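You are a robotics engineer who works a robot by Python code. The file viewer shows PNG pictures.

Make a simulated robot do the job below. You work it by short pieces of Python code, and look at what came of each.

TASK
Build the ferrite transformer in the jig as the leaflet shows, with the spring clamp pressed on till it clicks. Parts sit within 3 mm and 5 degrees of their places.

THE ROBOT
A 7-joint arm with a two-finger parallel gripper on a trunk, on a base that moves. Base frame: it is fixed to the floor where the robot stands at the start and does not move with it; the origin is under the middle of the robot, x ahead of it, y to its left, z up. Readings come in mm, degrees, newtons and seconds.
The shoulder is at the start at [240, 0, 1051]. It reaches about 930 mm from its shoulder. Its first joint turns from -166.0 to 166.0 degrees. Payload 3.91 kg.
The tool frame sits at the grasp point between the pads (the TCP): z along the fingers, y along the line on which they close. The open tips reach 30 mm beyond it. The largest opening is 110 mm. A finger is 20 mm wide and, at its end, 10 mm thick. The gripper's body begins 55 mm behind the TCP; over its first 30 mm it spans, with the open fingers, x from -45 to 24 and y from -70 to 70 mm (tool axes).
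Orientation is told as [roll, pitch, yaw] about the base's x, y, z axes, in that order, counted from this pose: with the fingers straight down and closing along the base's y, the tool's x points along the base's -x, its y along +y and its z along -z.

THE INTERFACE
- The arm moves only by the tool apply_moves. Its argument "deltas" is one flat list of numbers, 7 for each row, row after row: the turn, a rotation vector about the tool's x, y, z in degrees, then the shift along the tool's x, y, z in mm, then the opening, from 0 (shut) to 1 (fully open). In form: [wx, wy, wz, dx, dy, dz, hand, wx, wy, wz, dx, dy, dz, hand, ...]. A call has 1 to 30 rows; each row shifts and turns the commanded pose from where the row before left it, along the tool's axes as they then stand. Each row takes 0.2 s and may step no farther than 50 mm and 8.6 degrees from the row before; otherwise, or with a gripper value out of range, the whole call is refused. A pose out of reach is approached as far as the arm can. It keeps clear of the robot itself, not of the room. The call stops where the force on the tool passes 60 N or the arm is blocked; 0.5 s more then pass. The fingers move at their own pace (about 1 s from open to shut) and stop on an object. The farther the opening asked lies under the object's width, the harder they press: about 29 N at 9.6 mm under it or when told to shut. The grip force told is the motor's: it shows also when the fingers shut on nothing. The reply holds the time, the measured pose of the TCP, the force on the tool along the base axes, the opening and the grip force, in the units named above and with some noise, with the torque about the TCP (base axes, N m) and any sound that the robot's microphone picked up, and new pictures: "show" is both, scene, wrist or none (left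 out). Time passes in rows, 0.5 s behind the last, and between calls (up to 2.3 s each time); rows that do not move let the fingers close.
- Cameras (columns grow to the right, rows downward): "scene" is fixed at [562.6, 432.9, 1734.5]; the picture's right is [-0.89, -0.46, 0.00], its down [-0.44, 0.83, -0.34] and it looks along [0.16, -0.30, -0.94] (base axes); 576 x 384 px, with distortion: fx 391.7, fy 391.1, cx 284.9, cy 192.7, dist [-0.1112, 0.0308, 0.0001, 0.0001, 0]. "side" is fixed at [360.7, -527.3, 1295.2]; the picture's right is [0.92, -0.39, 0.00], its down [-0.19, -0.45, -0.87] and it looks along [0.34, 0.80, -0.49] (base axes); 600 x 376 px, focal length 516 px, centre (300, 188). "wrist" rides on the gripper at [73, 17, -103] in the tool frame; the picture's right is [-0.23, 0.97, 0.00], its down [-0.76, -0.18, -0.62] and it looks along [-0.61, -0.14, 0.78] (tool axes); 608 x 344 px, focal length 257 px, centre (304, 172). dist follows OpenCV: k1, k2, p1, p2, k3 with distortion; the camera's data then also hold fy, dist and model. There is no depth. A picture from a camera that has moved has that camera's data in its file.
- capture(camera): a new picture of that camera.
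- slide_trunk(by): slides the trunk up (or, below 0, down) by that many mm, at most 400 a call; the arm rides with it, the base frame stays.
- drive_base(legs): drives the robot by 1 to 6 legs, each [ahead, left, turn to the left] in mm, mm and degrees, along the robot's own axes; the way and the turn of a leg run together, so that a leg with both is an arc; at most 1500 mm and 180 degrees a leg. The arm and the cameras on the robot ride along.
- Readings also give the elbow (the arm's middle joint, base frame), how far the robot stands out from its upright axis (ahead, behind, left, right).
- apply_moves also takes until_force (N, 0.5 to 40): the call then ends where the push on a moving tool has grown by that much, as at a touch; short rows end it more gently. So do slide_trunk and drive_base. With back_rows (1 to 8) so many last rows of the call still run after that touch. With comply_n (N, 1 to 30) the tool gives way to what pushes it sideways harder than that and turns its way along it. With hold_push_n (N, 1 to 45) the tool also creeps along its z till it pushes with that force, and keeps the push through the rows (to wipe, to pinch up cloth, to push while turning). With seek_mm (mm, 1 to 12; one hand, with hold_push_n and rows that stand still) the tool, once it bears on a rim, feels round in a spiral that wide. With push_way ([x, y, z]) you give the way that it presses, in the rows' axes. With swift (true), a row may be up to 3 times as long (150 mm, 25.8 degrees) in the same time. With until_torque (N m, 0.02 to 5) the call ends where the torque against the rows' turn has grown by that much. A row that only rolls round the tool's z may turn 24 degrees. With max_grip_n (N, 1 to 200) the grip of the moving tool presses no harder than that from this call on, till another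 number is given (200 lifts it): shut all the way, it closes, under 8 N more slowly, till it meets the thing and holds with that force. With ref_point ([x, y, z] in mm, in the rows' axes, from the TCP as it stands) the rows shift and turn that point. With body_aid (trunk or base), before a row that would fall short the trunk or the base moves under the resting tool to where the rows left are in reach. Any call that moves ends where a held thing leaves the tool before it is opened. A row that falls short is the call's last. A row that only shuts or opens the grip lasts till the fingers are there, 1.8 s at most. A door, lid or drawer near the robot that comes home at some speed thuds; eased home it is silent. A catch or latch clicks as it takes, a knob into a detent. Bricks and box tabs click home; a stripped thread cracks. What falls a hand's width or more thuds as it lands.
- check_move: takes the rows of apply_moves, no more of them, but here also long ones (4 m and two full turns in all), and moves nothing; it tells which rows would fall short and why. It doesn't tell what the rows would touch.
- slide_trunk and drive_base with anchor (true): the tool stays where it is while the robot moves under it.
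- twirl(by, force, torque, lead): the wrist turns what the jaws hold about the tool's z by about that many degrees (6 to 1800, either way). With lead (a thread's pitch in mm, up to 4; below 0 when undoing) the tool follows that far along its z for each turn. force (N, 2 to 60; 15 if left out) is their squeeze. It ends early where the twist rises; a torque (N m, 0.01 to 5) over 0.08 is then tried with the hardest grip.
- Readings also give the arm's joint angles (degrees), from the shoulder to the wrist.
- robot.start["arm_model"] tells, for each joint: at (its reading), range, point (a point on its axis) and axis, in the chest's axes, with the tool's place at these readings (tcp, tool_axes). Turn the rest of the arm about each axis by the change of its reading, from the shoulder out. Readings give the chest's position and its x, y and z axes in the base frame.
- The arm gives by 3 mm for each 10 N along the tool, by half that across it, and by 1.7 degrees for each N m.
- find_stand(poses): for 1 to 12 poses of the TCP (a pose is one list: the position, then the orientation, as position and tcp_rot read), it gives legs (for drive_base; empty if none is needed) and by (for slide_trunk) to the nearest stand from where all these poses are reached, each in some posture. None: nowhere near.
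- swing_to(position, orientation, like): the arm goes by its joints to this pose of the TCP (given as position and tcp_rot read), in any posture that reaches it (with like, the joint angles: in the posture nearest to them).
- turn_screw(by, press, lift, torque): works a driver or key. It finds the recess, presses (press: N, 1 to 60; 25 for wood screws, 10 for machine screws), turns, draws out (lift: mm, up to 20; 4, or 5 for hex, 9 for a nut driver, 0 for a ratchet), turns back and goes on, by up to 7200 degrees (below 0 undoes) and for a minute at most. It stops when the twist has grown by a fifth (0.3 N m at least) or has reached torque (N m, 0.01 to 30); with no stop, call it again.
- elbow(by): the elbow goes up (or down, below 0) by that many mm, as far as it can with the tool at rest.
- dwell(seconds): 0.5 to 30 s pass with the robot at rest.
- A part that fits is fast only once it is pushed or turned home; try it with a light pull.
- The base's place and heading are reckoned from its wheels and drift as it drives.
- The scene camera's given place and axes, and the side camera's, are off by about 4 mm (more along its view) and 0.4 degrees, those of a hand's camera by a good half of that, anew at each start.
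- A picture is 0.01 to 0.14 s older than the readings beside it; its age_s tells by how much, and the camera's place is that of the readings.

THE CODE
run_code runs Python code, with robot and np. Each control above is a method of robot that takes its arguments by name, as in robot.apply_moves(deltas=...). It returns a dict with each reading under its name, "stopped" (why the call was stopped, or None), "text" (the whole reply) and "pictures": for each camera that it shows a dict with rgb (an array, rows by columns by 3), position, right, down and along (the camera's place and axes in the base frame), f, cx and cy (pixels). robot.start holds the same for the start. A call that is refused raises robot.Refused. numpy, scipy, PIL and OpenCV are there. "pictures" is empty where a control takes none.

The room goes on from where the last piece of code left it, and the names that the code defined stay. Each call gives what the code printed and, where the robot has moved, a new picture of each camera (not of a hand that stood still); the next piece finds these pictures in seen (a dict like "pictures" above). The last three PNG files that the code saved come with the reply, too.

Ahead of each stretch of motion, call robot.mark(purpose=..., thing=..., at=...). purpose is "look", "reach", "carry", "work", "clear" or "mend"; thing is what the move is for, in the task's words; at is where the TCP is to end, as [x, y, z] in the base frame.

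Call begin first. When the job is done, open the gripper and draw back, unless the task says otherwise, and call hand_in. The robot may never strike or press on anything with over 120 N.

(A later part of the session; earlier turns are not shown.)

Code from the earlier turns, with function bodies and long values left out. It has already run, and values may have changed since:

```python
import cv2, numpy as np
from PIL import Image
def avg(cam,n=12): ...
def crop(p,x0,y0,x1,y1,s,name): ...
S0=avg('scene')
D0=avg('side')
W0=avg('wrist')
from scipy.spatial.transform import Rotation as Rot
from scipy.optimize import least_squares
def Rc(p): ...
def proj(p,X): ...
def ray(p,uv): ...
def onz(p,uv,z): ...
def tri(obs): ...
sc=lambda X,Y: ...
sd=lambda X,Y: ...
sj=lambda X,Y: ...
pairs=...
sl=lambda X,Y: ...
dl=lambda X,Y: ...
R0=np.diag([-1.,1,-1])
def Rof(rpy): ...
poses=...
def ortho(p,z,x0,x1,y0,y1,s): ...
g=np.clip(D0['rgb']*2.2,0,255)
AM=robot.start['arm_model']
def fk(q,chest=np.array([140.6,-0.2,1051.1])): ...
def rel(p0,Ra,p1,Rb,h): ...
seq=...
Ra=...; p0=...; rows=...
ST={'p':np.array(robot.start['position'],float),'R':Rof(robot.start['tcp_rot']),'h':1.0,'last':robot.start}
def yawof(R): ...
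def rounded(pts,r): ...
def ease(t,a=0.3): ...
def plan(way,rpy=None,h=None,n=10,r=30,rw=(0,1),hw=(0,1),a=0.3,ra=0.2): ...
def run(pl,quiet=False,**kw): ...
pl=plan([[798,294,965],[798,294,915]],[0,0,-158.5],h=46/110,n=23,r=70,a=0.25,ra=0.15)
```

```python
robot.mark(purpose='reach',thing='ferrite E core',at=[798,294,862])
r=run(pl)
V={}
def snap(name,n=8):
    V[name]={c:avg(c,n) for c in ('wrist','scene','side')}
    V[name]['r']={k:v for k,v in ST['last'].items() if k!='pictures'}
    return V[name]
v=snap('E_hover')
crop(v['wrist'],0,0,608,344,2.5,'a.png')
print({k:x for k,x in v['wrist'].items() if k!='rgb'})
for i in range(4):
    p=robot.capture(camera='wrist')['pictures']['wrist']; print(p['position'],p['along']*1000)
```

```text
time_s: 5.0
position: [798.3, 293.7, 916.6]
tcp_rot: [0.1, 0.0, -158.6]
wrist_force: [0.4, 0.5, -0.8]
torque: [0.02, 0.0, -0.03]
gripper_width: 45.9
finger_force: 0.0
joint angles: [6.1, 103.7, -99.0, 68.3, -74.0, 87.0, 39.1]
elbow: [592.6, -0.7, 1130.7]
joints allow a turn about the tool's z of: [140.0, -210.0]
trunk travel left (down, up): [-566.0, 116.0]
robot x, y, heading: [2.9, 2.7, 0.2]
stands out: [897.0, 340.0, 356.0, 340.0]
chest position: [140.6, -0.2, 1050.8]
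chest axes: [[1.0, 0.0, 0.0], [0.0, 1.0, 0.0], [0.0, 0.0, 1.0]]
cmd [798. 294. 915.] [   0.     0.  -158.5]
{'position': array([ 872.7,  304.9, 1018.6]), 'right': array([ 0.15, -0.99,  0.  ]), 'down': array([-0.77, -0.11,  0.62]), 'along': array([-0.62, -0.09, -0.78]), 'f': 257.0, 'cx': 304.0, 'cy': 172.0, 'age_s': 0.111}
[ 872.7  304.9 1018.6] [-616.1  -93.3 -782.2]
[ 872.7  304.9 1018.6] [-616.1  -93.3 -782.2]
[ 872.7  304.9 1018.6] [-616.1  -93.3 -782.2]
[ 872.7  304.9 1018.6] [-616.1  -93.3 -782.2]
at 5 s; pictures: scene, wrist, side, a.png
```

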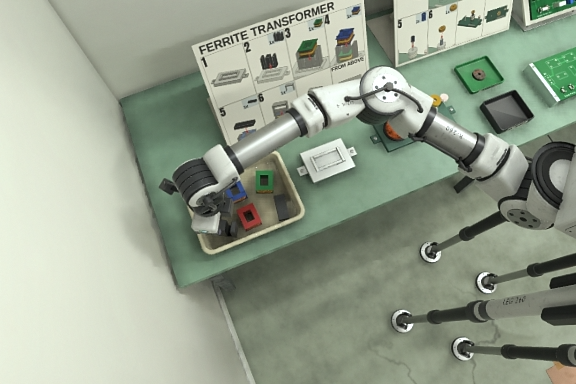

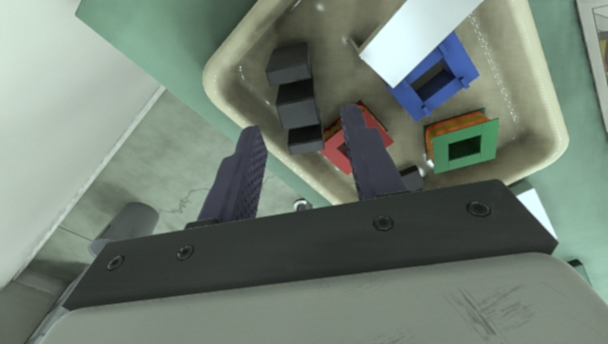

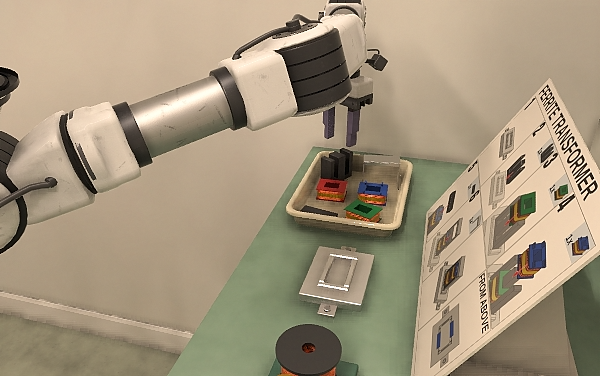

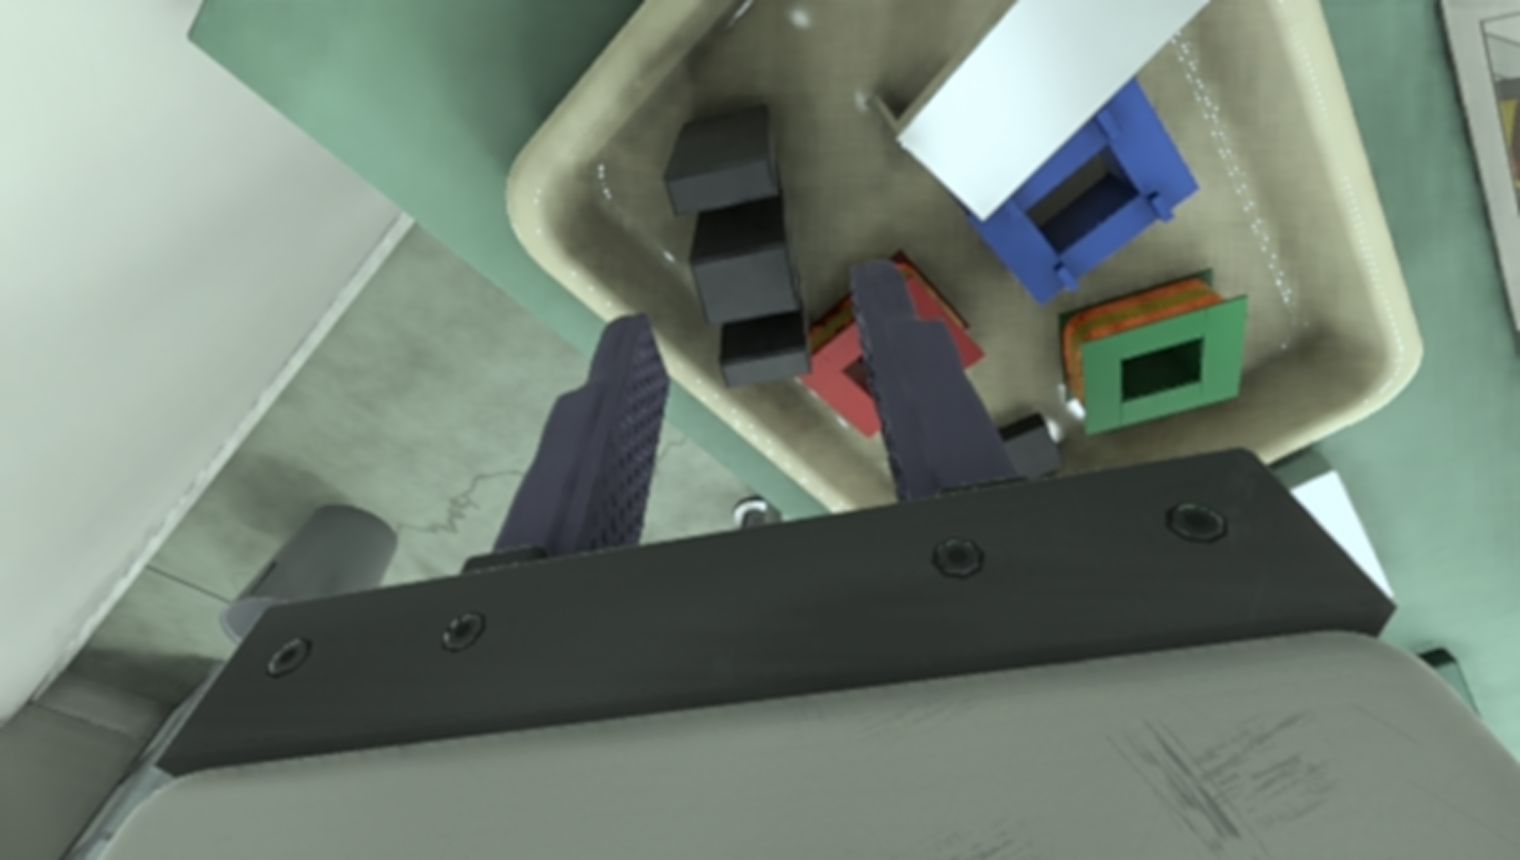

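```python
def gam(im,g=0.6): return 255*(np.clip(im,0,255)/255)**g
def show(p,box,s,name,segs=(),pts=(),g=0.7):
    x0,y0,x1,y1=box
    c=cv2.resize(gam(p['rgb'][y0:y1,x0:x1],g).astype(np.float32),None,fx=s,fy=s,interpolation=cv2.INTER_CUBIC)
    c=np.ascontiguousarray(np.clip(c,0,255).astype(np.uint8))
    for sg in segs:
        col=sg[2] if len(sg)>2 else (255,0,0)
        uv=((proj(p,[sg[0],sg[1]])-[x0,y0])*s-0.5)*16
        cv2.line(c,tuple(int(x) for x in uv[0]),tuple(int(x) for x in uv[1]),col,1,cv2.LINE_AA,4)
    for X in pts:
        uv=((proj(p,X)[0]-[x0,y0])*s-0.5)*16
        cv2.circle(c,tuple(int(x) for x in uv),48,(255,255,0),1,cv2.LINE_AA,4)
    if name: Image.fromarray(c).save(name)
    return c
def boxsegs(c,R,lo,hi,col=(255,0,0)):
    out=[]
    for ax in range(3):
        o=[a for a in range(3) if a!=ax]
        for i in (lo,hi):
            for j in (lo,hi):
                a=np.zeros(3); a[o[0]]=i[o[0]]; a[o[1]]=j[o[1]]; b=a.copy(); a[ax]=lo[ax]; b[ax]=hi[ax]
                out.append((c+R@a,c+R@b,col))
    return out
def fingers(r):
    c=np.array(r['position']); R=Rof(r['tcp_rot']); w=r['gripper_width']/2
    return boxsegs(c,R,[-10,w,-30],[10,w+10,30],(255,255,0))+boxsegs(c,R,[-10,-w-10,-30],[10,-w,30],(255,255,0))
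v=V['E_hover']
show(v['wrist'],(180,30,420,240),5,'a.png',fingers(v['r']))
show(v['wrist'],(330,0,520,190),6,'b.png')
show(v['side'],(305,85,385,160),13,'c.png',fingers(v['r']))
for nm,(w,r) in {'0':(W0,robot.start),'1':(v['wrist'],v['r'])}.items():
    R=Rof(r['tcp_rot']); print(R.T@(w['position']-r['position']), (Rc(w)@R*100).ravel())
```

```text
[  72.78   15.8  -103.47] [-22.73  97.38  -0.16 -75.85 -17.81 -62.69 -61.08 -14.13  77.91]
[  73.36   16.9  -101.97] [-22.41  97.46  -0.05 -76.19 -17.56 -62.34 -60.76 -13.93  78.19]
at 5 s; pictures: a.png, b.png, c.png
```

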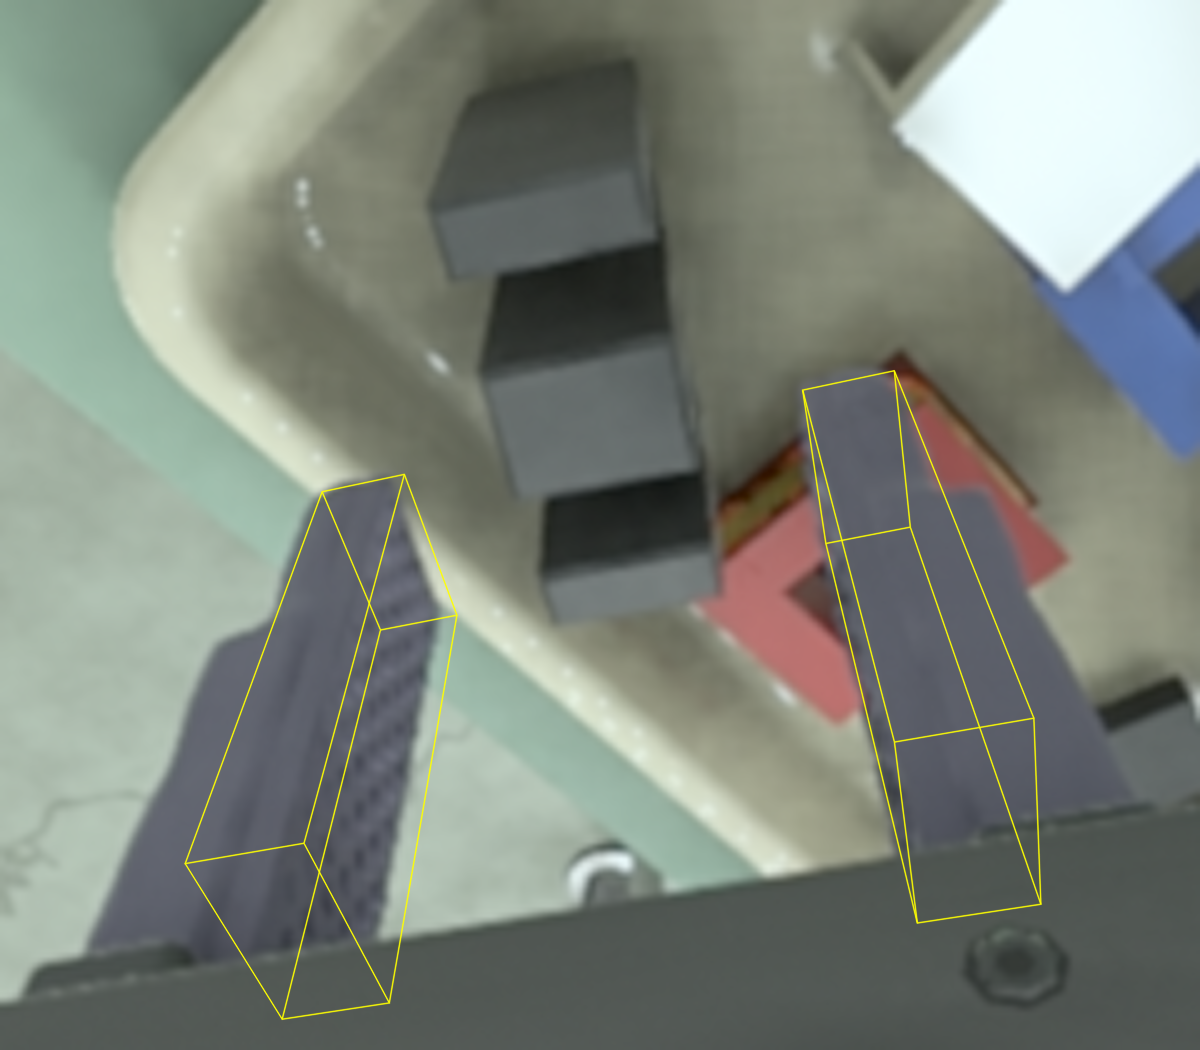

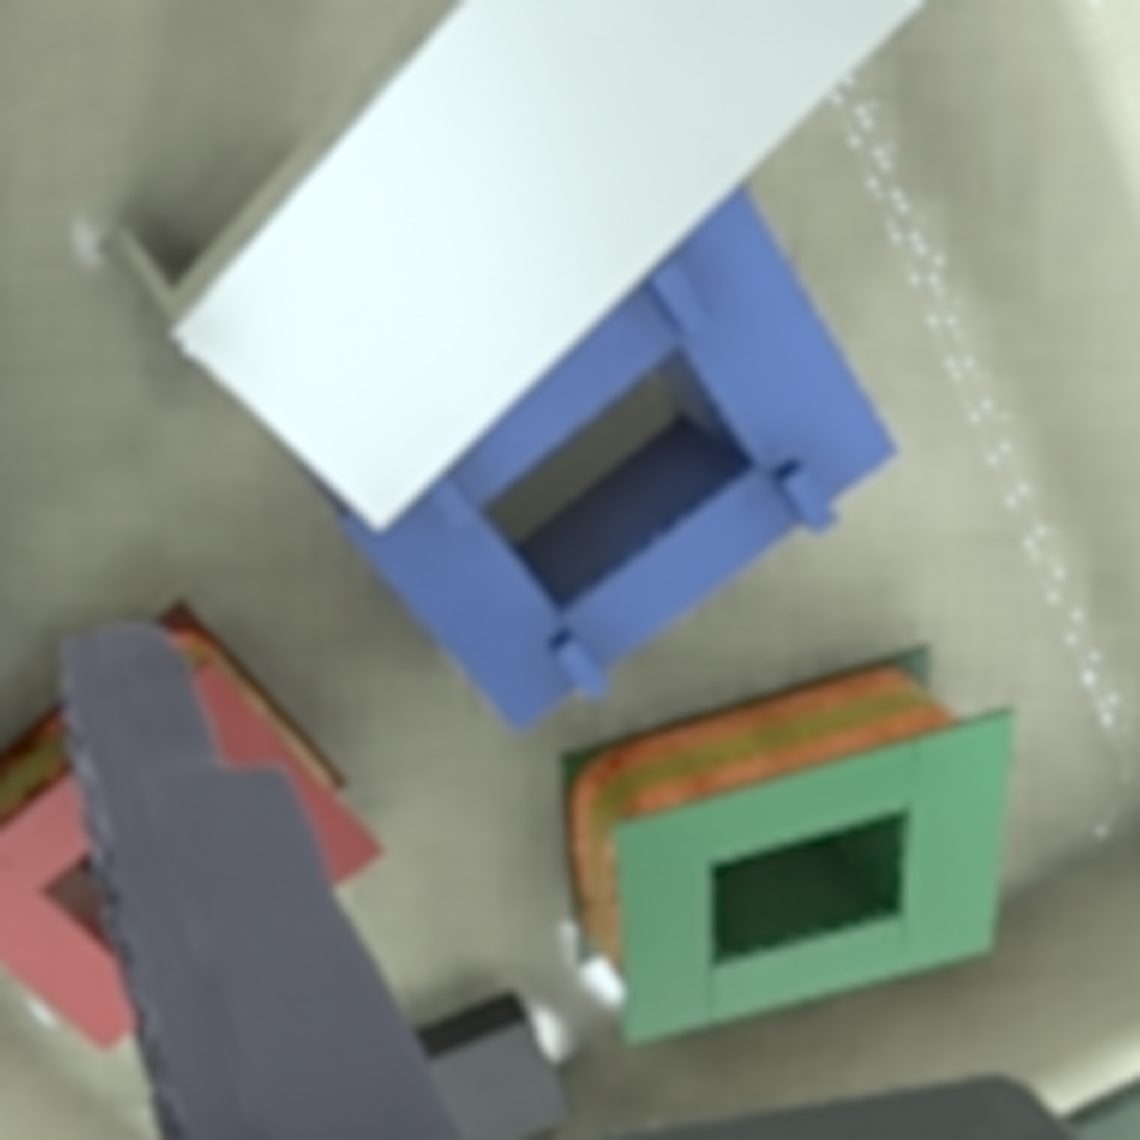

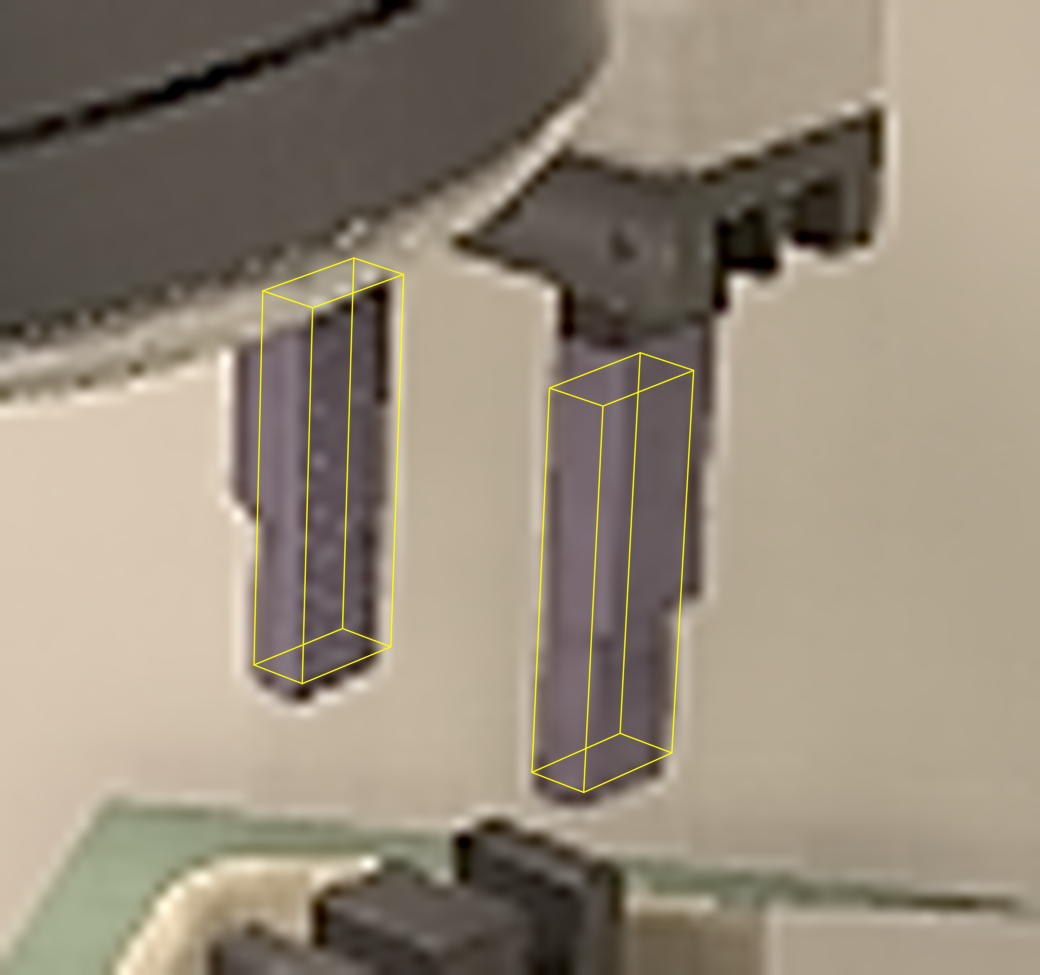

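```python
def Rz(d): return Rot.from_euler('z',d,degrees=True).as_matrix()
PAR={}; PRI={}
def par(n,v,s=None):
    PAR[n]=float(v)
    if s: PRI[n]=(float(v),s)
for c,(sp,sr) in {'scene':(4,0.35),'side':(4,0.35),'wrist':(1.5,0.2)}.items():
    for i in range(3): par(f'{c}_t{i}',0,sp*(1.5 if i==2 else 1)); par(f'{c}_r{i}',0,sr)
VIEWS={'S0':('scene',S0),'D0':('side',D0),'W0':('wrist',W0)}
def addview(n,kind,p):
    VIEWS[n]=(kind,p)
    if kind=='wrist':
        for i in range(3): par(f'{n}_t{i}',0,0.25); par(f'{n}_r{i}',0,0.05)
addview('W0','wrist',W0); addview('W1','wrist',V['E_hover']['wrist']); addview('D1','side',V['E_hover']['side'])
def corr(p,kind,q=None,n=None):
    q=q or PAR; R=Rc(p)
    t=np.array([q[f'{kind}_t{i}']+q.get(f'{n}_t{i}',0) for i in range(3)]); w=np.array([q[f'{kind}_r{i}']+q.get(f'{n}_r{i}',0) for i in range(3)])
    o=dict(p); o['position']=p['position']+R.T@t; R2=Rot.from_rotvec(np.radians(w)).as_matrix()@R
    o['right'],o['down'],o['along']=R2; return o
def cam(n,q=None): return corr(VIEWS[n][1],VIEWS[n][0],q,n)
for n,(x,y,a) in {'E':(798,294,21.5),'G':(771,140,28.6),'B':(824,196,54.7),'Rd':(760,238,54),'C':(863,235,-29.3),'I':(702,178,-50.7),'J':(657,10,51)}.items():
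    par(n+'x',x); par(n+'y',y); par(n+'a',a)
for n,x in dict(zf=800,EL=65,ED=26,EH=55,Ea=20,Eb=10,BW=43,BL=53,BH=22,hw=21,hl=27,CL=69,CW=31,CH=60,IH=10,JL=119,JW=88,Jz=810).items(): par(n,x,10)
def W(q,o,l): return np.array([q[o+'x'],q[o+'y'],0])+Rz(q[o+'a'])@np.array(l,float)
OBS=[]
def ob(view,f,uv,s=0.35,tag=''): OBS.append((view,f,np.array(uv,float),s,tag))
def bob(o,sx,sy,top=1,hole=0): return lambda q:W(q,o,[sx*q['hw' if hole else 'BW']/2,sy*q['hl' if hole else 'BL']/2,q['zf']+top*q['BH']])
def jig(sx,sy): return lambda q:W(q,'J',[sx*q['JL']/2,sy*q['JW']/2,q['Jz']])
def clp(sx,sy): return lambda q:W(q,'C',[sx*q['CL']/2,sy*q['CW']/2,q['zf']+q['CH']])
def ibar(sx,sy,top=1): return lambda q:W(q,'I',[sx*q['EL']/2,sy*q['ED']/2,q['zf']+top*q['IH']])
def ex(q,k): return np.sign(k)*{1:q['Ea']/2,2:q['EL']/2-q['Eb'],3:q['EL']/2}[abs(k)]
def eco(k,sy,top=1,o='E',z='zf'): return lambda q:W(q,o,[ex(q,k),sy*q['ED']/2,q[z]+top*q['EH']])
M={'jig_a':jig(1,-1),'jig_b':jig(-1,-1),'jig_c':jig(-1,1),'jig_d':jig(1,1),'c1':clp(1,1),'c2':clp(1,-1),'c3':clp(-1,-1),'c4':clp(-1,1),'i1':ibar(1,1),'i4':ibar(-1,1)}
for l,o in (('g','G'),('b','B'),('r','Rd')):
    for i,(sx,sy) in enumerate([(1,-1),(-1,-1),(-1,1),(1,1)]): M[f'{l}{i+1}']=bob(o,sx,sy)
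for k,f in M.items(): ob('S0',f,pairs[k][0],tag=k); ob('D0',f,pairs[k][1],0.45,tag=k)
ob('S0',ibar(1,-1),sc(685,381),tag='i2')
w0=lambda X,Y:(190+X/6,130+Y/6)
for k,uv in {'jig_d':(430,209),'jig_a':(344,389),'g3':(688,374),'g2':(581,439),'g4':(762,435),'r3':(928,298),'r4':(1032,337),'r2':(851,405)}.items(): ob('W0',M[k],w0(*uv),0.45,k)
wa=lambda X,Y:(180+X/5,30+Y/5); wb=lambda X,Y:(330+X/6,Y/6)
for (k,sy,t),uv in {(3,1,1):(431,210),(3,-1,1):(639,165),(2,1,1):(451,282),(2,-1,1):(659,239),(1,1,1):(482,380),(1,-1,1):(672,338),(-1,1,1):(517,500),(-1,-1,1):(701,469),(-2,1,1):(540,574),(-2,-1,1):(710,541),(-3,1,1):(554,625),(-3,-1,1):(720,593),(3,1,0):(472,98),(3,-1,0):(634,59)}.items():
    ob('W1',eco(k,sy,t),wa(*uv),0.45,f'E{k}{sy}{t}')
for f,uv,tg in [(M['g1'],(1016,707),'g1'),(M['g2'],(994,947),'g2'),(M['g3'],(627,1046),'g3'),(M['g4'],(616,825),'g4'),(bob('G',1,-1,1,1),(909,809),'gh'),(bob('G',-1,-1,1,1),(902,914),'gh'),(bob('G',-1,1,1,1),(713,966),'gh'),(bob('G',1,1,1,1),(711,865),'gh'),(bob('G',1,-1,0),(930,644),'gb'),(bob('G',1,1,0),(562,755),'gb'),
  (M['b2'],(900,452),'b2'),(M['b3'],(520,733),'b3'),(bob('B',1,-1,1,1),(678,344),'bh'),(bob('B',-1,-1,1,1),(757,466),'bh'),(bob('B',-1,1,1,1),(562,611),'bh'),(bob('B',1,1,1,1),(480,507),'bh'),(M['c4'],(170,333),'c4'),(M['c3'],(381,534),'c3'),(M['r2'],(384,851),'r2'),(M['r3'],(107,1050),'r3'),(bob('Rd',1,-1,0),(181,600),'rb'),(ibar(1,1),(530,1019),'i1'),(ibar(1,1,0),(518,990),'i1b')]:
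    ob('W1',f,wb(*uv),0.4,tg)
se=lambda X,Y:(200+X/24,212+Y/24); de=lambda X,Y:(315+X/24,143+Y/24)
for (k,sy,t),uv in {(3,-1,1):(207,145),(1,-1,1):(435,178),(-1,-1,1):(630,198),(-1,1,1):(590,460),(1,1,1):(390,440),(-2,-1,1):(765,213),(-2,1,1):(722,475),(2,1,1):(262,420)}.items(): ob('S0',eco(k,sy,t),se(*uv),0.4,'E')
for (k,sy,t),uv in {(-3,1,1):(143,352),(-3,-1,1):(385,462),(-2,-1,1):(472,422),(-1,1,1):(335,268),(-1,-1,1):(570,368),(1,-1,1):(735,292),(2,1,1):(598,152),(3,1,1):(675,118),(3,-1,1):(915,215),(3,-1,0):(885,785)}.items(): ob('D0',eco(k,sy,t),de(*uv),0.45,'E')
EXTRA=[]
def solve(verbose=True):
    names=list(PAR)
    def res(x):
        q=dict(zip(names,x)); out=[]
        by={}
        for o in OBS: by.setdefault(o[0],[]).append(o)
        for vn,os_ in by.items():
            c=cam(vn,q); uv=proj(c,[o[1](q) for o in os_])
            out.append(((uv-np.array([o[2] for o in os_]))/np.array([o[3] for o in os_])[:,None]).ravel())
        out.append([(q[n]-m)/s for n,(m,s) in PRI.items()])
        for e in EXTRA: out.append(e(q))
        return np.concatenate(out)
    so=least_squares(res,[PAR[n] for n in names],loss='soft_l1',f_scale=2,max_nfev=15)
    PAR.update(zip(names,so.x)); sd_=np.sqrt(np.diag(np.linalg.pinv(so.jac.T@so.jac)))
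    print(' '.join(f'{n}={PAR[n]:.2f}±{s:.2f}' for n,s in zip(names,sd_) if not (n[0]=='W' and '_' in n)))
    for o in OBS:
        e=proj(cam(o[0]),o[1](PAR))[0]-o[2]
        if np.abs(e).max()>2.2*o[3]: print(o[0],o[4],e)
    print('cost',so.cost,len(OBS))
solve()
```

```text
scene_t0=0.54±3.19 scene_r0=0.16±0.19 scene_t1=0.88±3.20 scene_r1=-0.18±0.19 scene_t2=-1.42±3.72 scene_r2=0.08±0.17 side_t0=0.31±2.61 side_r0=-0.12±0.17 side_t1=0.45±2.94 side_r1=-0.09±0.16 side_t2=-0.09±4.21 side_r2=-0.25±0.19 wrist_t0=1.47±0.94 wrist_r0=-0.03±0.13 wrist_t1=-2.42±1.61 wrist_r1=-0.01±0.13 wrist_t2=-0.72±1.65 wrist_r2=-0.12±0.14 Ex=796.57±0.81 Ey=295.54±0.68 Ea=20.01±0.21 Gx=769.63±0.76 Gy=140.20±0.68 Ga=28.78±0.30 Bx=822.87±0.85 By=196.49±0.67 Ba=54.30±0.32 Rdx=758.14±0.71 Rdy=239.21±0.57 Rda=53.68±0.36 Cx=862.17±0.99 Cy=235.35±0.77 Ca=-30.15±0.42 Ix=700.44±0.74 Iy=178.30±0.69 Ia=-50.32±0.75 Jx=654.49±0.90 Jy=9.94±1.10 Ja=50.76±0.28 zf=800.86±2.38 EL=63.99±0.46 ED=26.29±0.23 EH=53.78±0.54 Eb=9.48±0.22 BW=43.32±0.32 BL=53.34±0.30 BH=21.53±0.39 hw=20.20±0.31 hl=27.11±0.25 CL=68.71±0.63 CW=31.35±0.39 CH=58.41±0.68 IH=8.55±0.59 JL=118.32±0.90 JW=88.49±0.70 Jz=811.06±2.31
D0 g4 [-1.01 -0.04]
W0 r3 [-1.17  0.2 ]
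W1 E111 [-0.44 -1.4 ]
cost 55.231909498798096 108
at 5 s; pictures: none, as the robot has not moved
```

```python
PRI.pop('Ea'); par('Ec',19,5)
def ex(q,k): return np.sign(k)*{1:q['Ec']/2,2:q['EL']/2-q['Eb'],3:q['EL']/2}[abs(k)]
# nominal mount
a13=np.radians(13.0); MP=np.array([73.05,16.8,-102.7])
al=np.array([-0.609,-0.1405,0.7805]); al/=np.linalg.norm(al); ri=np.array([-np.sin(a13),np.cos(a13),0]); dn=np.cross(al,ri)
MR=Rc(dict(right=ri,down=dn,along=al)); print(MR*100)
def toolview(p):
    o=dict(p); o['position']=MP.copy(); o['right'],o['down'],o['along']=MR; return o
def tcp_of(p):
    R=Rc(p).T@MR; return p['position']-R@MP,R
for p in (W0,V['E_hover']['wrist']):
    a,b=tcp_of(p); print(a,yawof(b))
A=show(W0,(170,120,240,200),8,None,g=0.5); B=show(W0,(385,75,455,155),8,None,g=0.5)
w=V['E_hover']['wrist']
C=show(w,(205,110,275,190),8,None,g=0.5); D=show(w,(325,90,395,170),8,None,g=0.5)
Image.fromarray(np.vstack([np.hstack([A,B]),np.hstack([C,D])])).save('a.png')
Image.fromarray(np.hstack([show(W0,(x-15,y-15,x+15,y+15),10,None,g=0.5) for x,y in [(115,262),(185,252),(383,223),(479,209)]])).save('b.png')
```

```text
[[-22.49  97.44  -0.  ]
 [-76.06 -17.56 -62.51]
 [-60.9  -14.06  78.06]]
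[ 449.4   217.03 1119.45] [ 0.06 -0.05 -0.14]
[798.86 293.64 915.71] [   0.16    0.11 -158.55]
at 5 s; pictures: a.png, b.png
```

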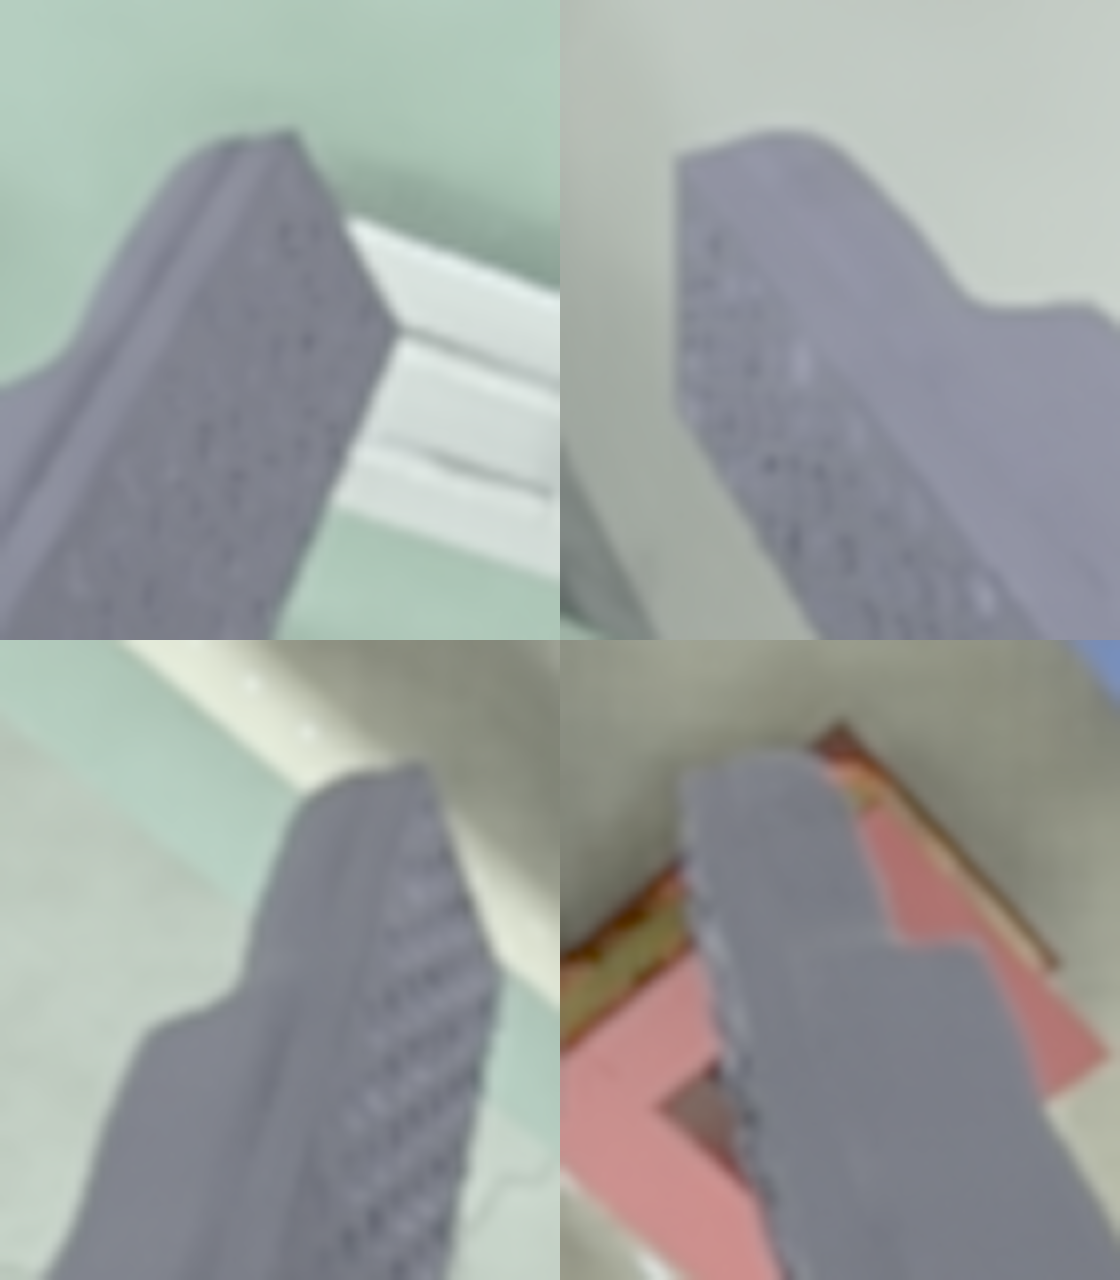

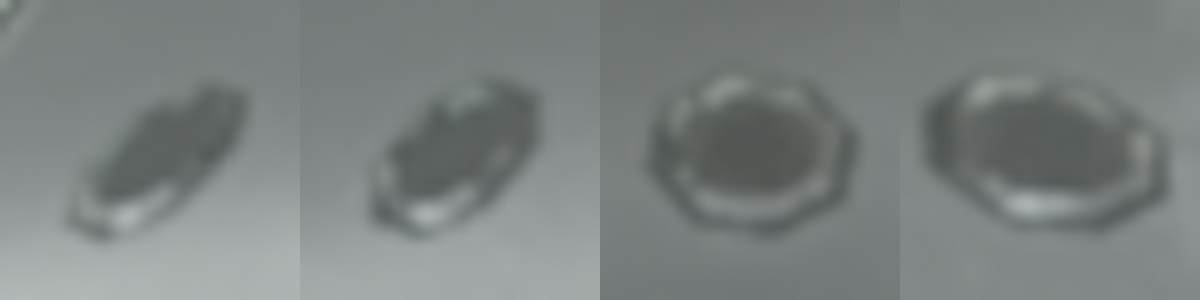

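```python
VIEWS['T']=('wrist',toolview(W0))
par('pw',8.5,2); par('pz',30,0.7); par('pdy',0,0.5)
def pad(sx,sy,w): return lambda q:np.array([sx*q['pw'],sy*(w/2+q['pdy']),q['pz']])
for f,uv in [(pad(1,-1,110),(170+297/8,120+127/8)),(pad(-1,-1,110),(170+400/8,120+333/8)),(pad(1,1,110),(385+(675-560)/8,75+156/8)),(pad(-1,1,110),(385+(675-560)/8,75+408/8)),
             (pad(1,-1,46),(205+428/8,110+(760-640)/8)),(pad(-1,-1,46),(205+502/8,110+(975-640)/8)),(pad(1,1,46),(325+(678-560)/8,90+(772-640)/8))]:
    ob('T',f,uv,0.3,'pad')
for n in ('W0','W1'):
    for i in range(3): PRI[f'{n}_t{i}']=(0,0.45); PRI[f'{n}_r{i}']=(0,0.1)
solve()
def Esegs(q,o='E',z='zf',col=(255,0,0)):
    c=W(q,o,[0,0,q[z]]); R=Rz(q[o+'a']); d=q['ED']/2
    return sum([boxsegs(c,R,[ex(q,a),-d,0],[ex(q,b),d,q['EH']],col) for a,b in ((-3,-2),(-1,1),(2,3))],[])
show(cam('W1'),(230,30,370,170),8,'a.png',Esegs(PAR))
```

```text
scene_t0=2.38±3.28 scene_r0=0.06±0.19 scene_t1=2.64±3.28 scene_r1=-0.13±0.19 scene_t2=-1.01±2.94 scene_r2=0.08±0.15 side_t0=-0.32±2.54 side_r0=-0.19±0.16 side_t1=0.11±2.80 side_r1=-0.07±0.15 side_t2=2.36±3.87 side_r2=-0.24±0.19 wrist_t0=1.03±0.35 wrist_r0=-0.17±0.13 wrist_t1=0.06±0.53 wrist_r1=-0.08±0.12 wrist_t2=-0.07±0.80 wrist_r2=-0.13±0.08 Ex=794.95±0.63 Ey=295.47±0.52 Ea=20.26±0.22 Gx=768.23±0.68 Gy=140.68±0.74 Ga=28.78±0.29 Bx=821.21±0.62 By=196.78±0.64 Ba=54.31±0.31 Rdx=756.76±0.68 Rdy=239.34±0.58 Rda=53.69±0.34 Cx=860.35±0.67 Cy=235.56±0.63 Ca=-30.09±0.41 Ix=699.31±0.82 Iy=178.57±0.78 Ia=-50.22±0.75 Jx=653.48±0.96 Jy=10.72±1.09 Ja=50.79±0.27 zf=802.89±1.35 EL=63.69±0.41 ED=26.19±0.21 EH=53.69±0.54 Eb=9.45±0.22 BW=43.17±0.29 BL=53.15±0.26 BH=21.41±0.39 hw=20.11±0.30 hl=27.02±0.23 CL=68.64±0.59 CW=31.22±0.37 CH=58.23±0.67 IH=8.42±0.59 JL=118.14±0.86 JW=88.14±0.65 Jz=812.98±1.40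 Ec=19.12±0.36 pw=9.62±0.09 pz=30.01±0.65 pdy=0.72±0.21
W0 r3 [-1.09  0.14]
T pad [0.01 0.8 ]
cost 60.343608966282034 115
at 5 s; pictures: a.png
```

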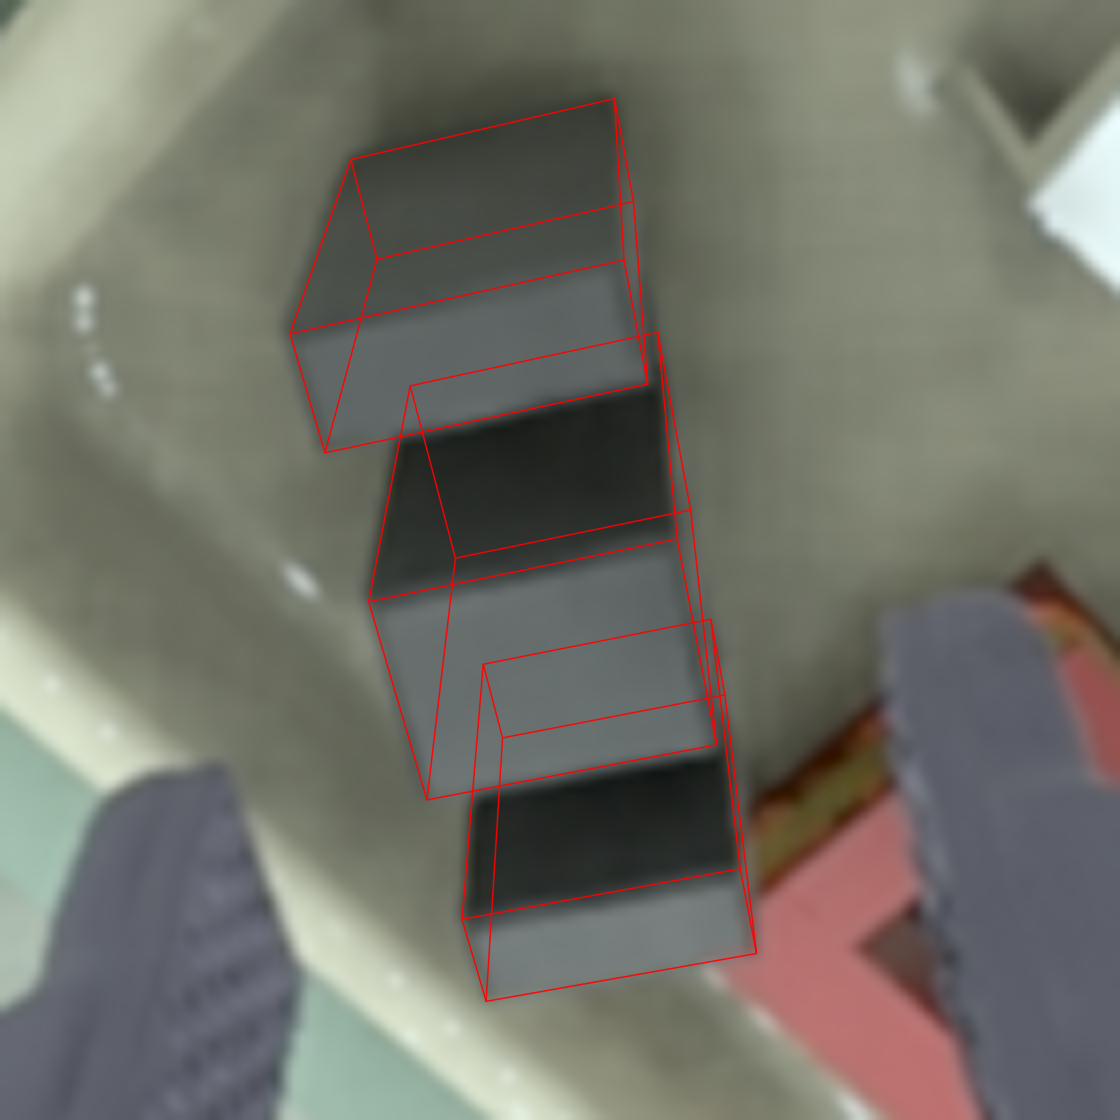

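```python
def addrows(pl,h,n=1):
    pl['rows']=np.vstack([pl['rows']]+[[0,0,0,0,0,0,h]]*n); pl['h']=h; return pl
robot.mark(purpose='reach',thing='ferrite E core',at=[795,295.5,862])
pl=plan([[795,295.5,895],[795,295.5,862]],[0,0,-159.74],n=6,r=15,rw=(0,0.6))
r=run(addrows(pl,0.0))
v=snap('E_grip'); a,b=tcp_of(v['wrist']); print(a,yawof(b))
addview('W2','wrist',v['wrist'])
show(cam('W2'),(210,50,400,240),6,'a.png',Esegs(PAR))
show(cam('W2'),(380,0,608,220),5,'b.png')
```

```text
time_s: 7.4
position: [795.8, 296.2, 862.9]
tcp_rot: [0.0, 0.0, -159.7]
wrist_force: [0.4, 0.5, 0.5]
torque: [-0.03, -0.06, 0.05]
gripper_width: 26.4
finger_force: 29.0
joint angles: [6.2, 100.0, -101.7, 70.1, -76.6, 82.7, 41.8]
elbow: [598.5, -4.3, 1105.0]
joints allow a turn about the tool's z of: [130.0, -210.0]
trunk travel left (down, up): [-566.0, 116.0]
robot x, y, heading: [2.9, 2.7, 0.2]
stands out: [895.0, 340.0, 357.0, 340.0]
chest position: [140.7, -0.2, 1050.8]
chest axes: [[1.0, 0.0, -0.0001], [0.0, 1.0, -0.0001], [0.0001, 0.0001, 1.0]]
cmd [795.  295.5 862. ] [   0.      0.   -159.74]
[796.07 295.76 862.18] [   0.01    0.09 -160.01]
at 7 s; pictures: scene, wrist, side, a.png, b.png
```

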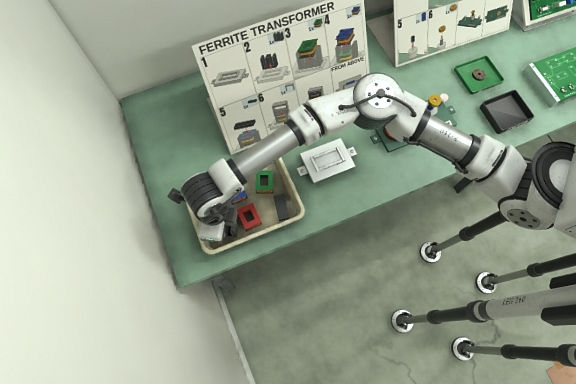

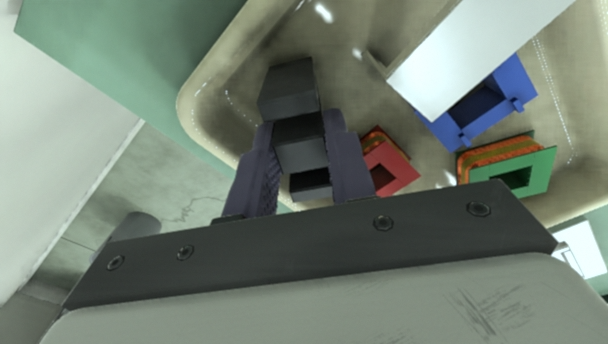

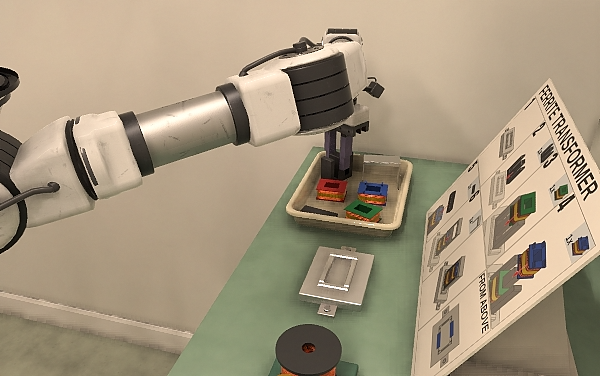

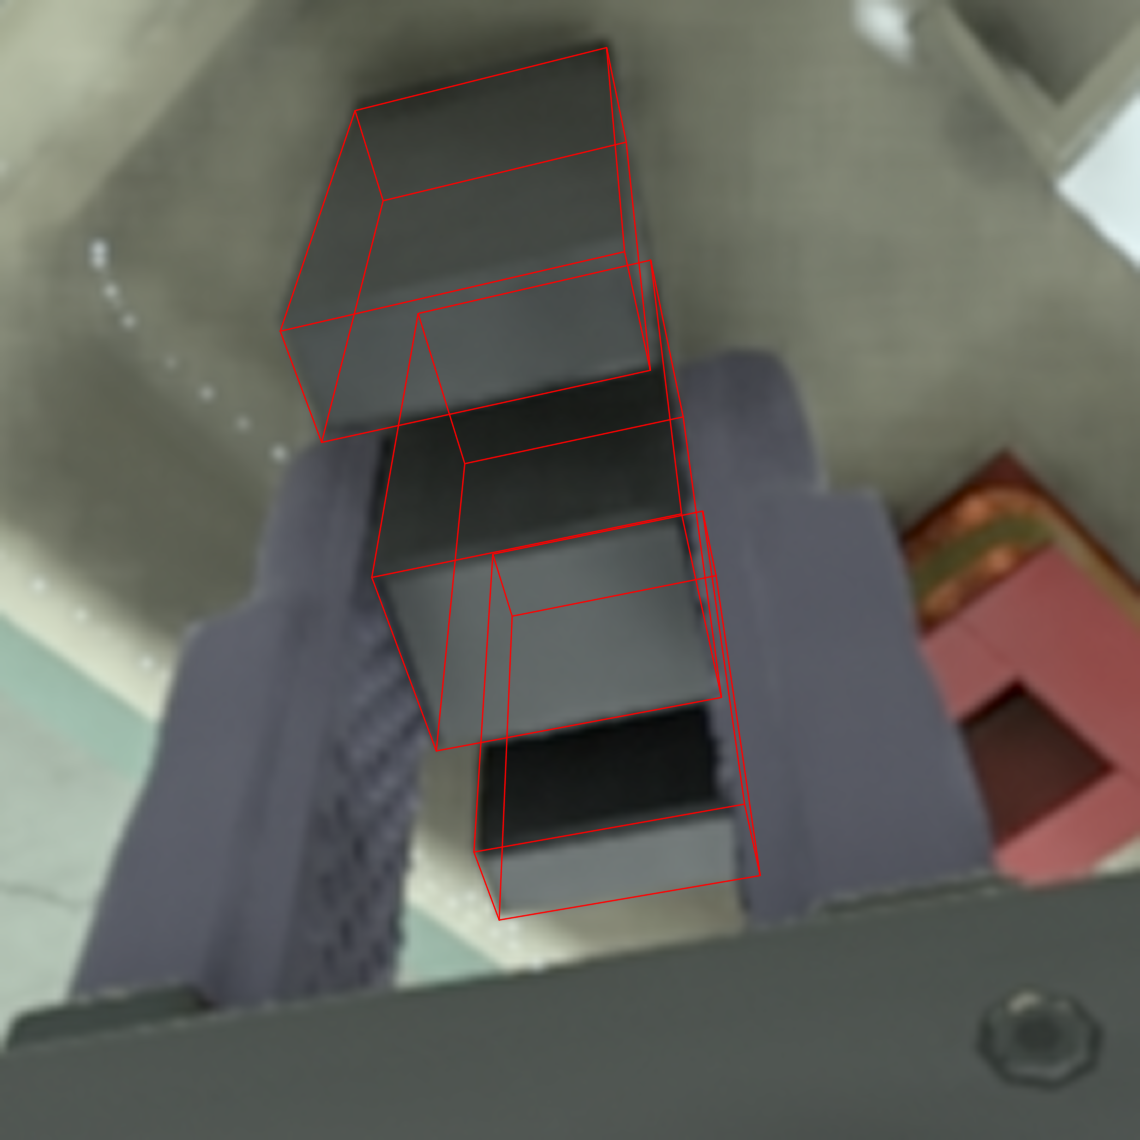

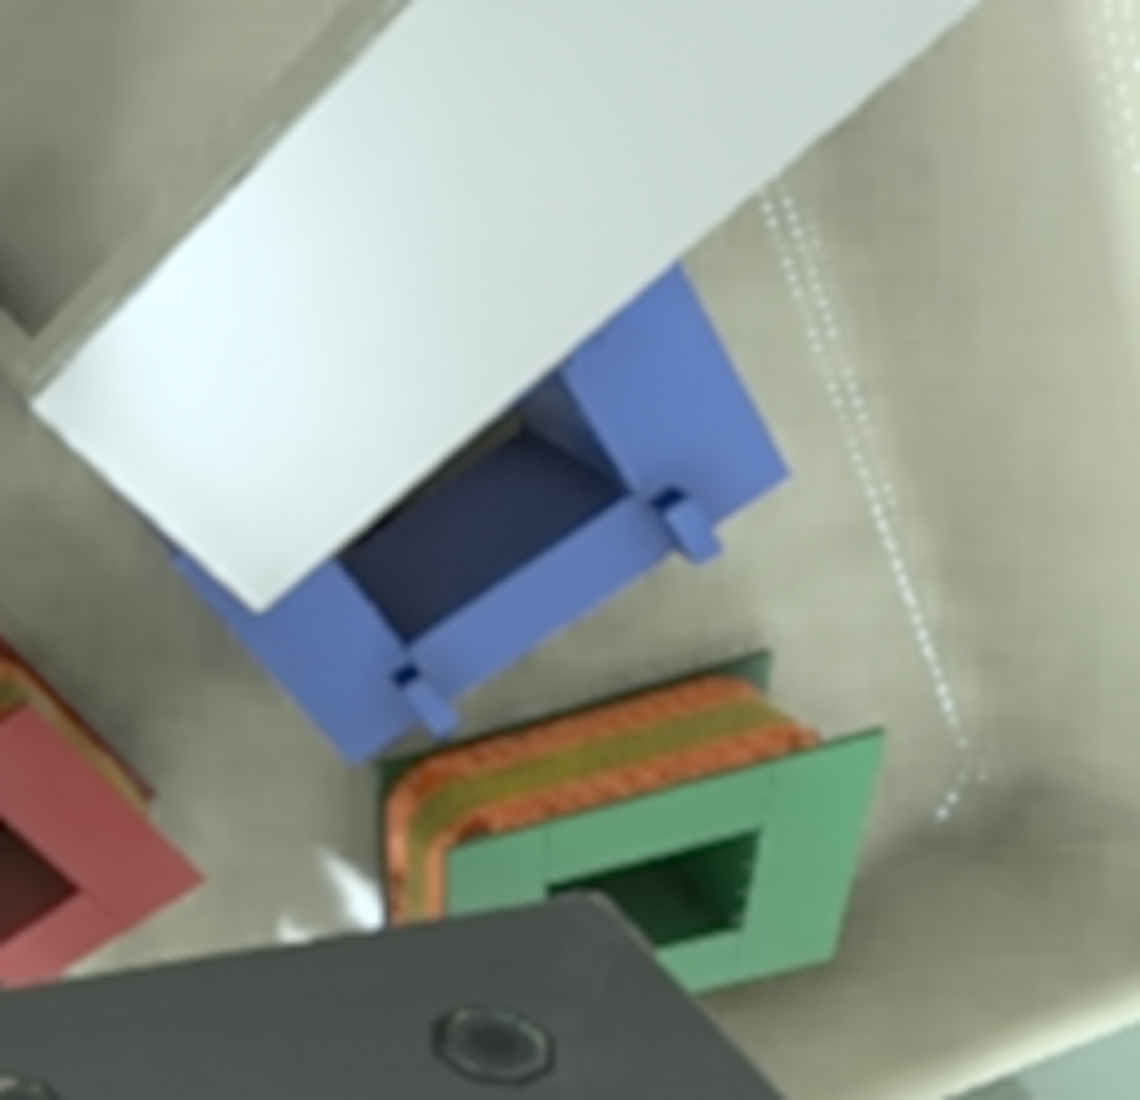

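```python
w2=lambda X,Y:(380+X/5,Y/5)
for f,uv,tg in [(M['g1'],(886,728),'g1'),(M['g2'],(834,960),'g2'),(M['g4'],(445,847),'g4'),(bob('G',1,-1,1,1),(764,826),'gh'),(bob('G',-1,-1,1,1),(743,927),'gh'),(bob('G',1,1,1,1),(547,883),'gh'),(bob('G',1,-1,0),(773,649),'gb'),(bob('G',1,1,0),(375,762),'gb'),
  (M['b2'],(791,473),'b2'),(M['b3'],(354,766),'b3'),(bob('B',-1,-1,1,1),(636,492),'bh'),(bob('B',-1,1,1,1),(408,644),'bh'),(M['c4'],(29,405),'c4'),(M['c3'],(260,617),'c3'),(M['r2'],(206,879),'r2'),(bob('Rd',-1,-1,1,1),(81,890),'rh')]:
    ob('W2',f,w2(*uv),0.4,tg)
ob('W2',bob('Rd',1,-1,0),(210+1006/6,50+448/6),0.4,'rb'); ob('W2',bob('Rd',1,-1,1,1),(210+1020/6,50+680/6),0.4,'rh')
def addview(n,kind,p):
    VIEWS[n]=(kind,p)
    if kind=='wrist':
        for i in range(3): par(f'{n}_t{i}',0,0.4); par(f'{n}_r{i}',0,0.1)
addview('W2','wrist',V['E_grip']['wrist'])
PRI['ED']=(26.4,0.3)
solve()
ST['p']=ST['p']+np.array([0.7,-0.1,0.7])
robot.mark(purpose='carry',thing='ferrite E core',at=[PAR['Jx'],PAR['Jy'],872])
J=np.array([PAR['Jx']+0.5,PAR['Jy']+0.6])
pl=plan([[*ST['p'][:2],925],[*J,925],[*J,890]],[0,0,PAR['Ja']-180],n=16,r=[40,30],rw=(0.25,0.85))
print(pl['mx']); r=run(pl)
v=snap('E_over'); a,b=tcp_of(v['wrist']); print(a,yawof(b))
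addview('W3','wrist',v['wrist'])
def Jsegs(q):
    c=W(q,'J',[0,0,q['Jz']]); R=Rz(q['Ja'])
    return boxsegs(c,R,[-q['JL']/2,-q['JW']/2,0],[q['JL']/2,q['JW']/2,0],(0,0,255))+boxsegs(c,R,[-q['EL']/2,-q['ED']/2,0],[q['EL']/2,q['ED']/2,0])
show(cam('W3'),(190,0,410,220),5,'a.png',Jsegs(PAR),g=1)
show(cam('W3'),(220,0,370,130),9,'b.png',g=1.3)
```

```text
scene_t0=2.80±3.32 scene_r0=0.07±0.19 scene_t1=2.85±3.30 scene_r1=-0.11±0.19 scene_t2=-1.38±2.87 scene_r2=0.07±0.15 side_t0=-0.47±2.51 side_r0=-0.16±0.16 side_t1=0.10±2.76 side_r1=-0.06±0.15 side_t2=0.81±3.70 side_r2=-0.23±0.18 wrist_t0=1.04±0.33 wrist_r0=-0.25±0.13 wrist_t1=0.26±0.52 wrist_r1=-0.08±0.11 wrist_t2=-0.01±0.80 wrist_r2=-0.12±0.08 Ex=794.93±0.53 Ey=295.71±0.40 Ea=20.30±0.22 Gx=768.38±0.57 Gy=140.88±0.64 Ga=28.78±0.23 Bx=821.30±0.50 By=196.87±0.53 Ba=54.36±0.26 Rdx=756.53±0.58 Rdy=239.46±0.44 Rda=53.74±0.29 Cx=860.38±0.55 Cy=235.52±0.53 Ca=-30.42±0.30 Ix=699.23±0.72 Iy=178.68±0.70 Ia=-50.17±0.75 Jx=653.37±0.89 Jy=10.64±1.00 Ja=50.79±0.27 zf=802.09±1.16 EL=63.84±0.39 ED=26.29±0.17 EH=53.93±0.47 Eb=9.49±0.22 BW=43.27±0.25 BL=53.39±0.23 BH=21.54±0.26 hw=20.02±0.22 hl=27.13±0.17 CL=68.59±0.59 CW=31.19±0.28 CH=58.68±0.56 IH=8.47±0.55 JL=118.31±0.84 JW=88.31±0.64 Jz=812.24±1.27 Ec=19.15±0.36 pw=9.61±0.09 pz=30.04±0.65 pdy=0.72±0.21
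D0 g4 [-0.99 -0.11]
W0 g4 [1.02 0.14]
W0 r3 [-1.13  0.06]
T pad [0.01 0.8 ]
cost 78.88196226924929 133
(np.float64(3.9756208309563994), np.float64(34.68686769909075))
time_s: 11.0
position: [653.2, 11.8, 888.0]
tcp_rot: [0.3, 0.0, -129.1]
wrist_force: [-0.9, 0.1, -3.4]
torque: [-0.01, 0.0, -0.01]
gripper_width: 26.4
finger_force: 28.7
joint angles: [59.5, 104.7, -91.3, 121.1, -78.2, 81.4, 9.7]
elbow: [449.3, -281.5, 1140.8]
joints allow a turn about the tool's z of: [170.0, -180.0]
trunk travel left (down, up): [-566.0, 116.0]
robot x, y, heading: [2.9, 2.7, 0.2]
stands out: [739.0, 340.0, 340.0, 354.0]
chest position: [140.8, -0.2, 1050.8]
chest axes: [[1.0, 0.0, -0.0002], [0.0, 1.0, 0.0], [0.0002, 0.0, 1.0]]
cmd [653.87  11.24 890.  ] [   0.      0.   -129.21]
[653.7   10.17 888.68] [   0.26    0.19 -129.2 ]
at 11 s; pictures: scene, wrist, side, a.png, b.png
```

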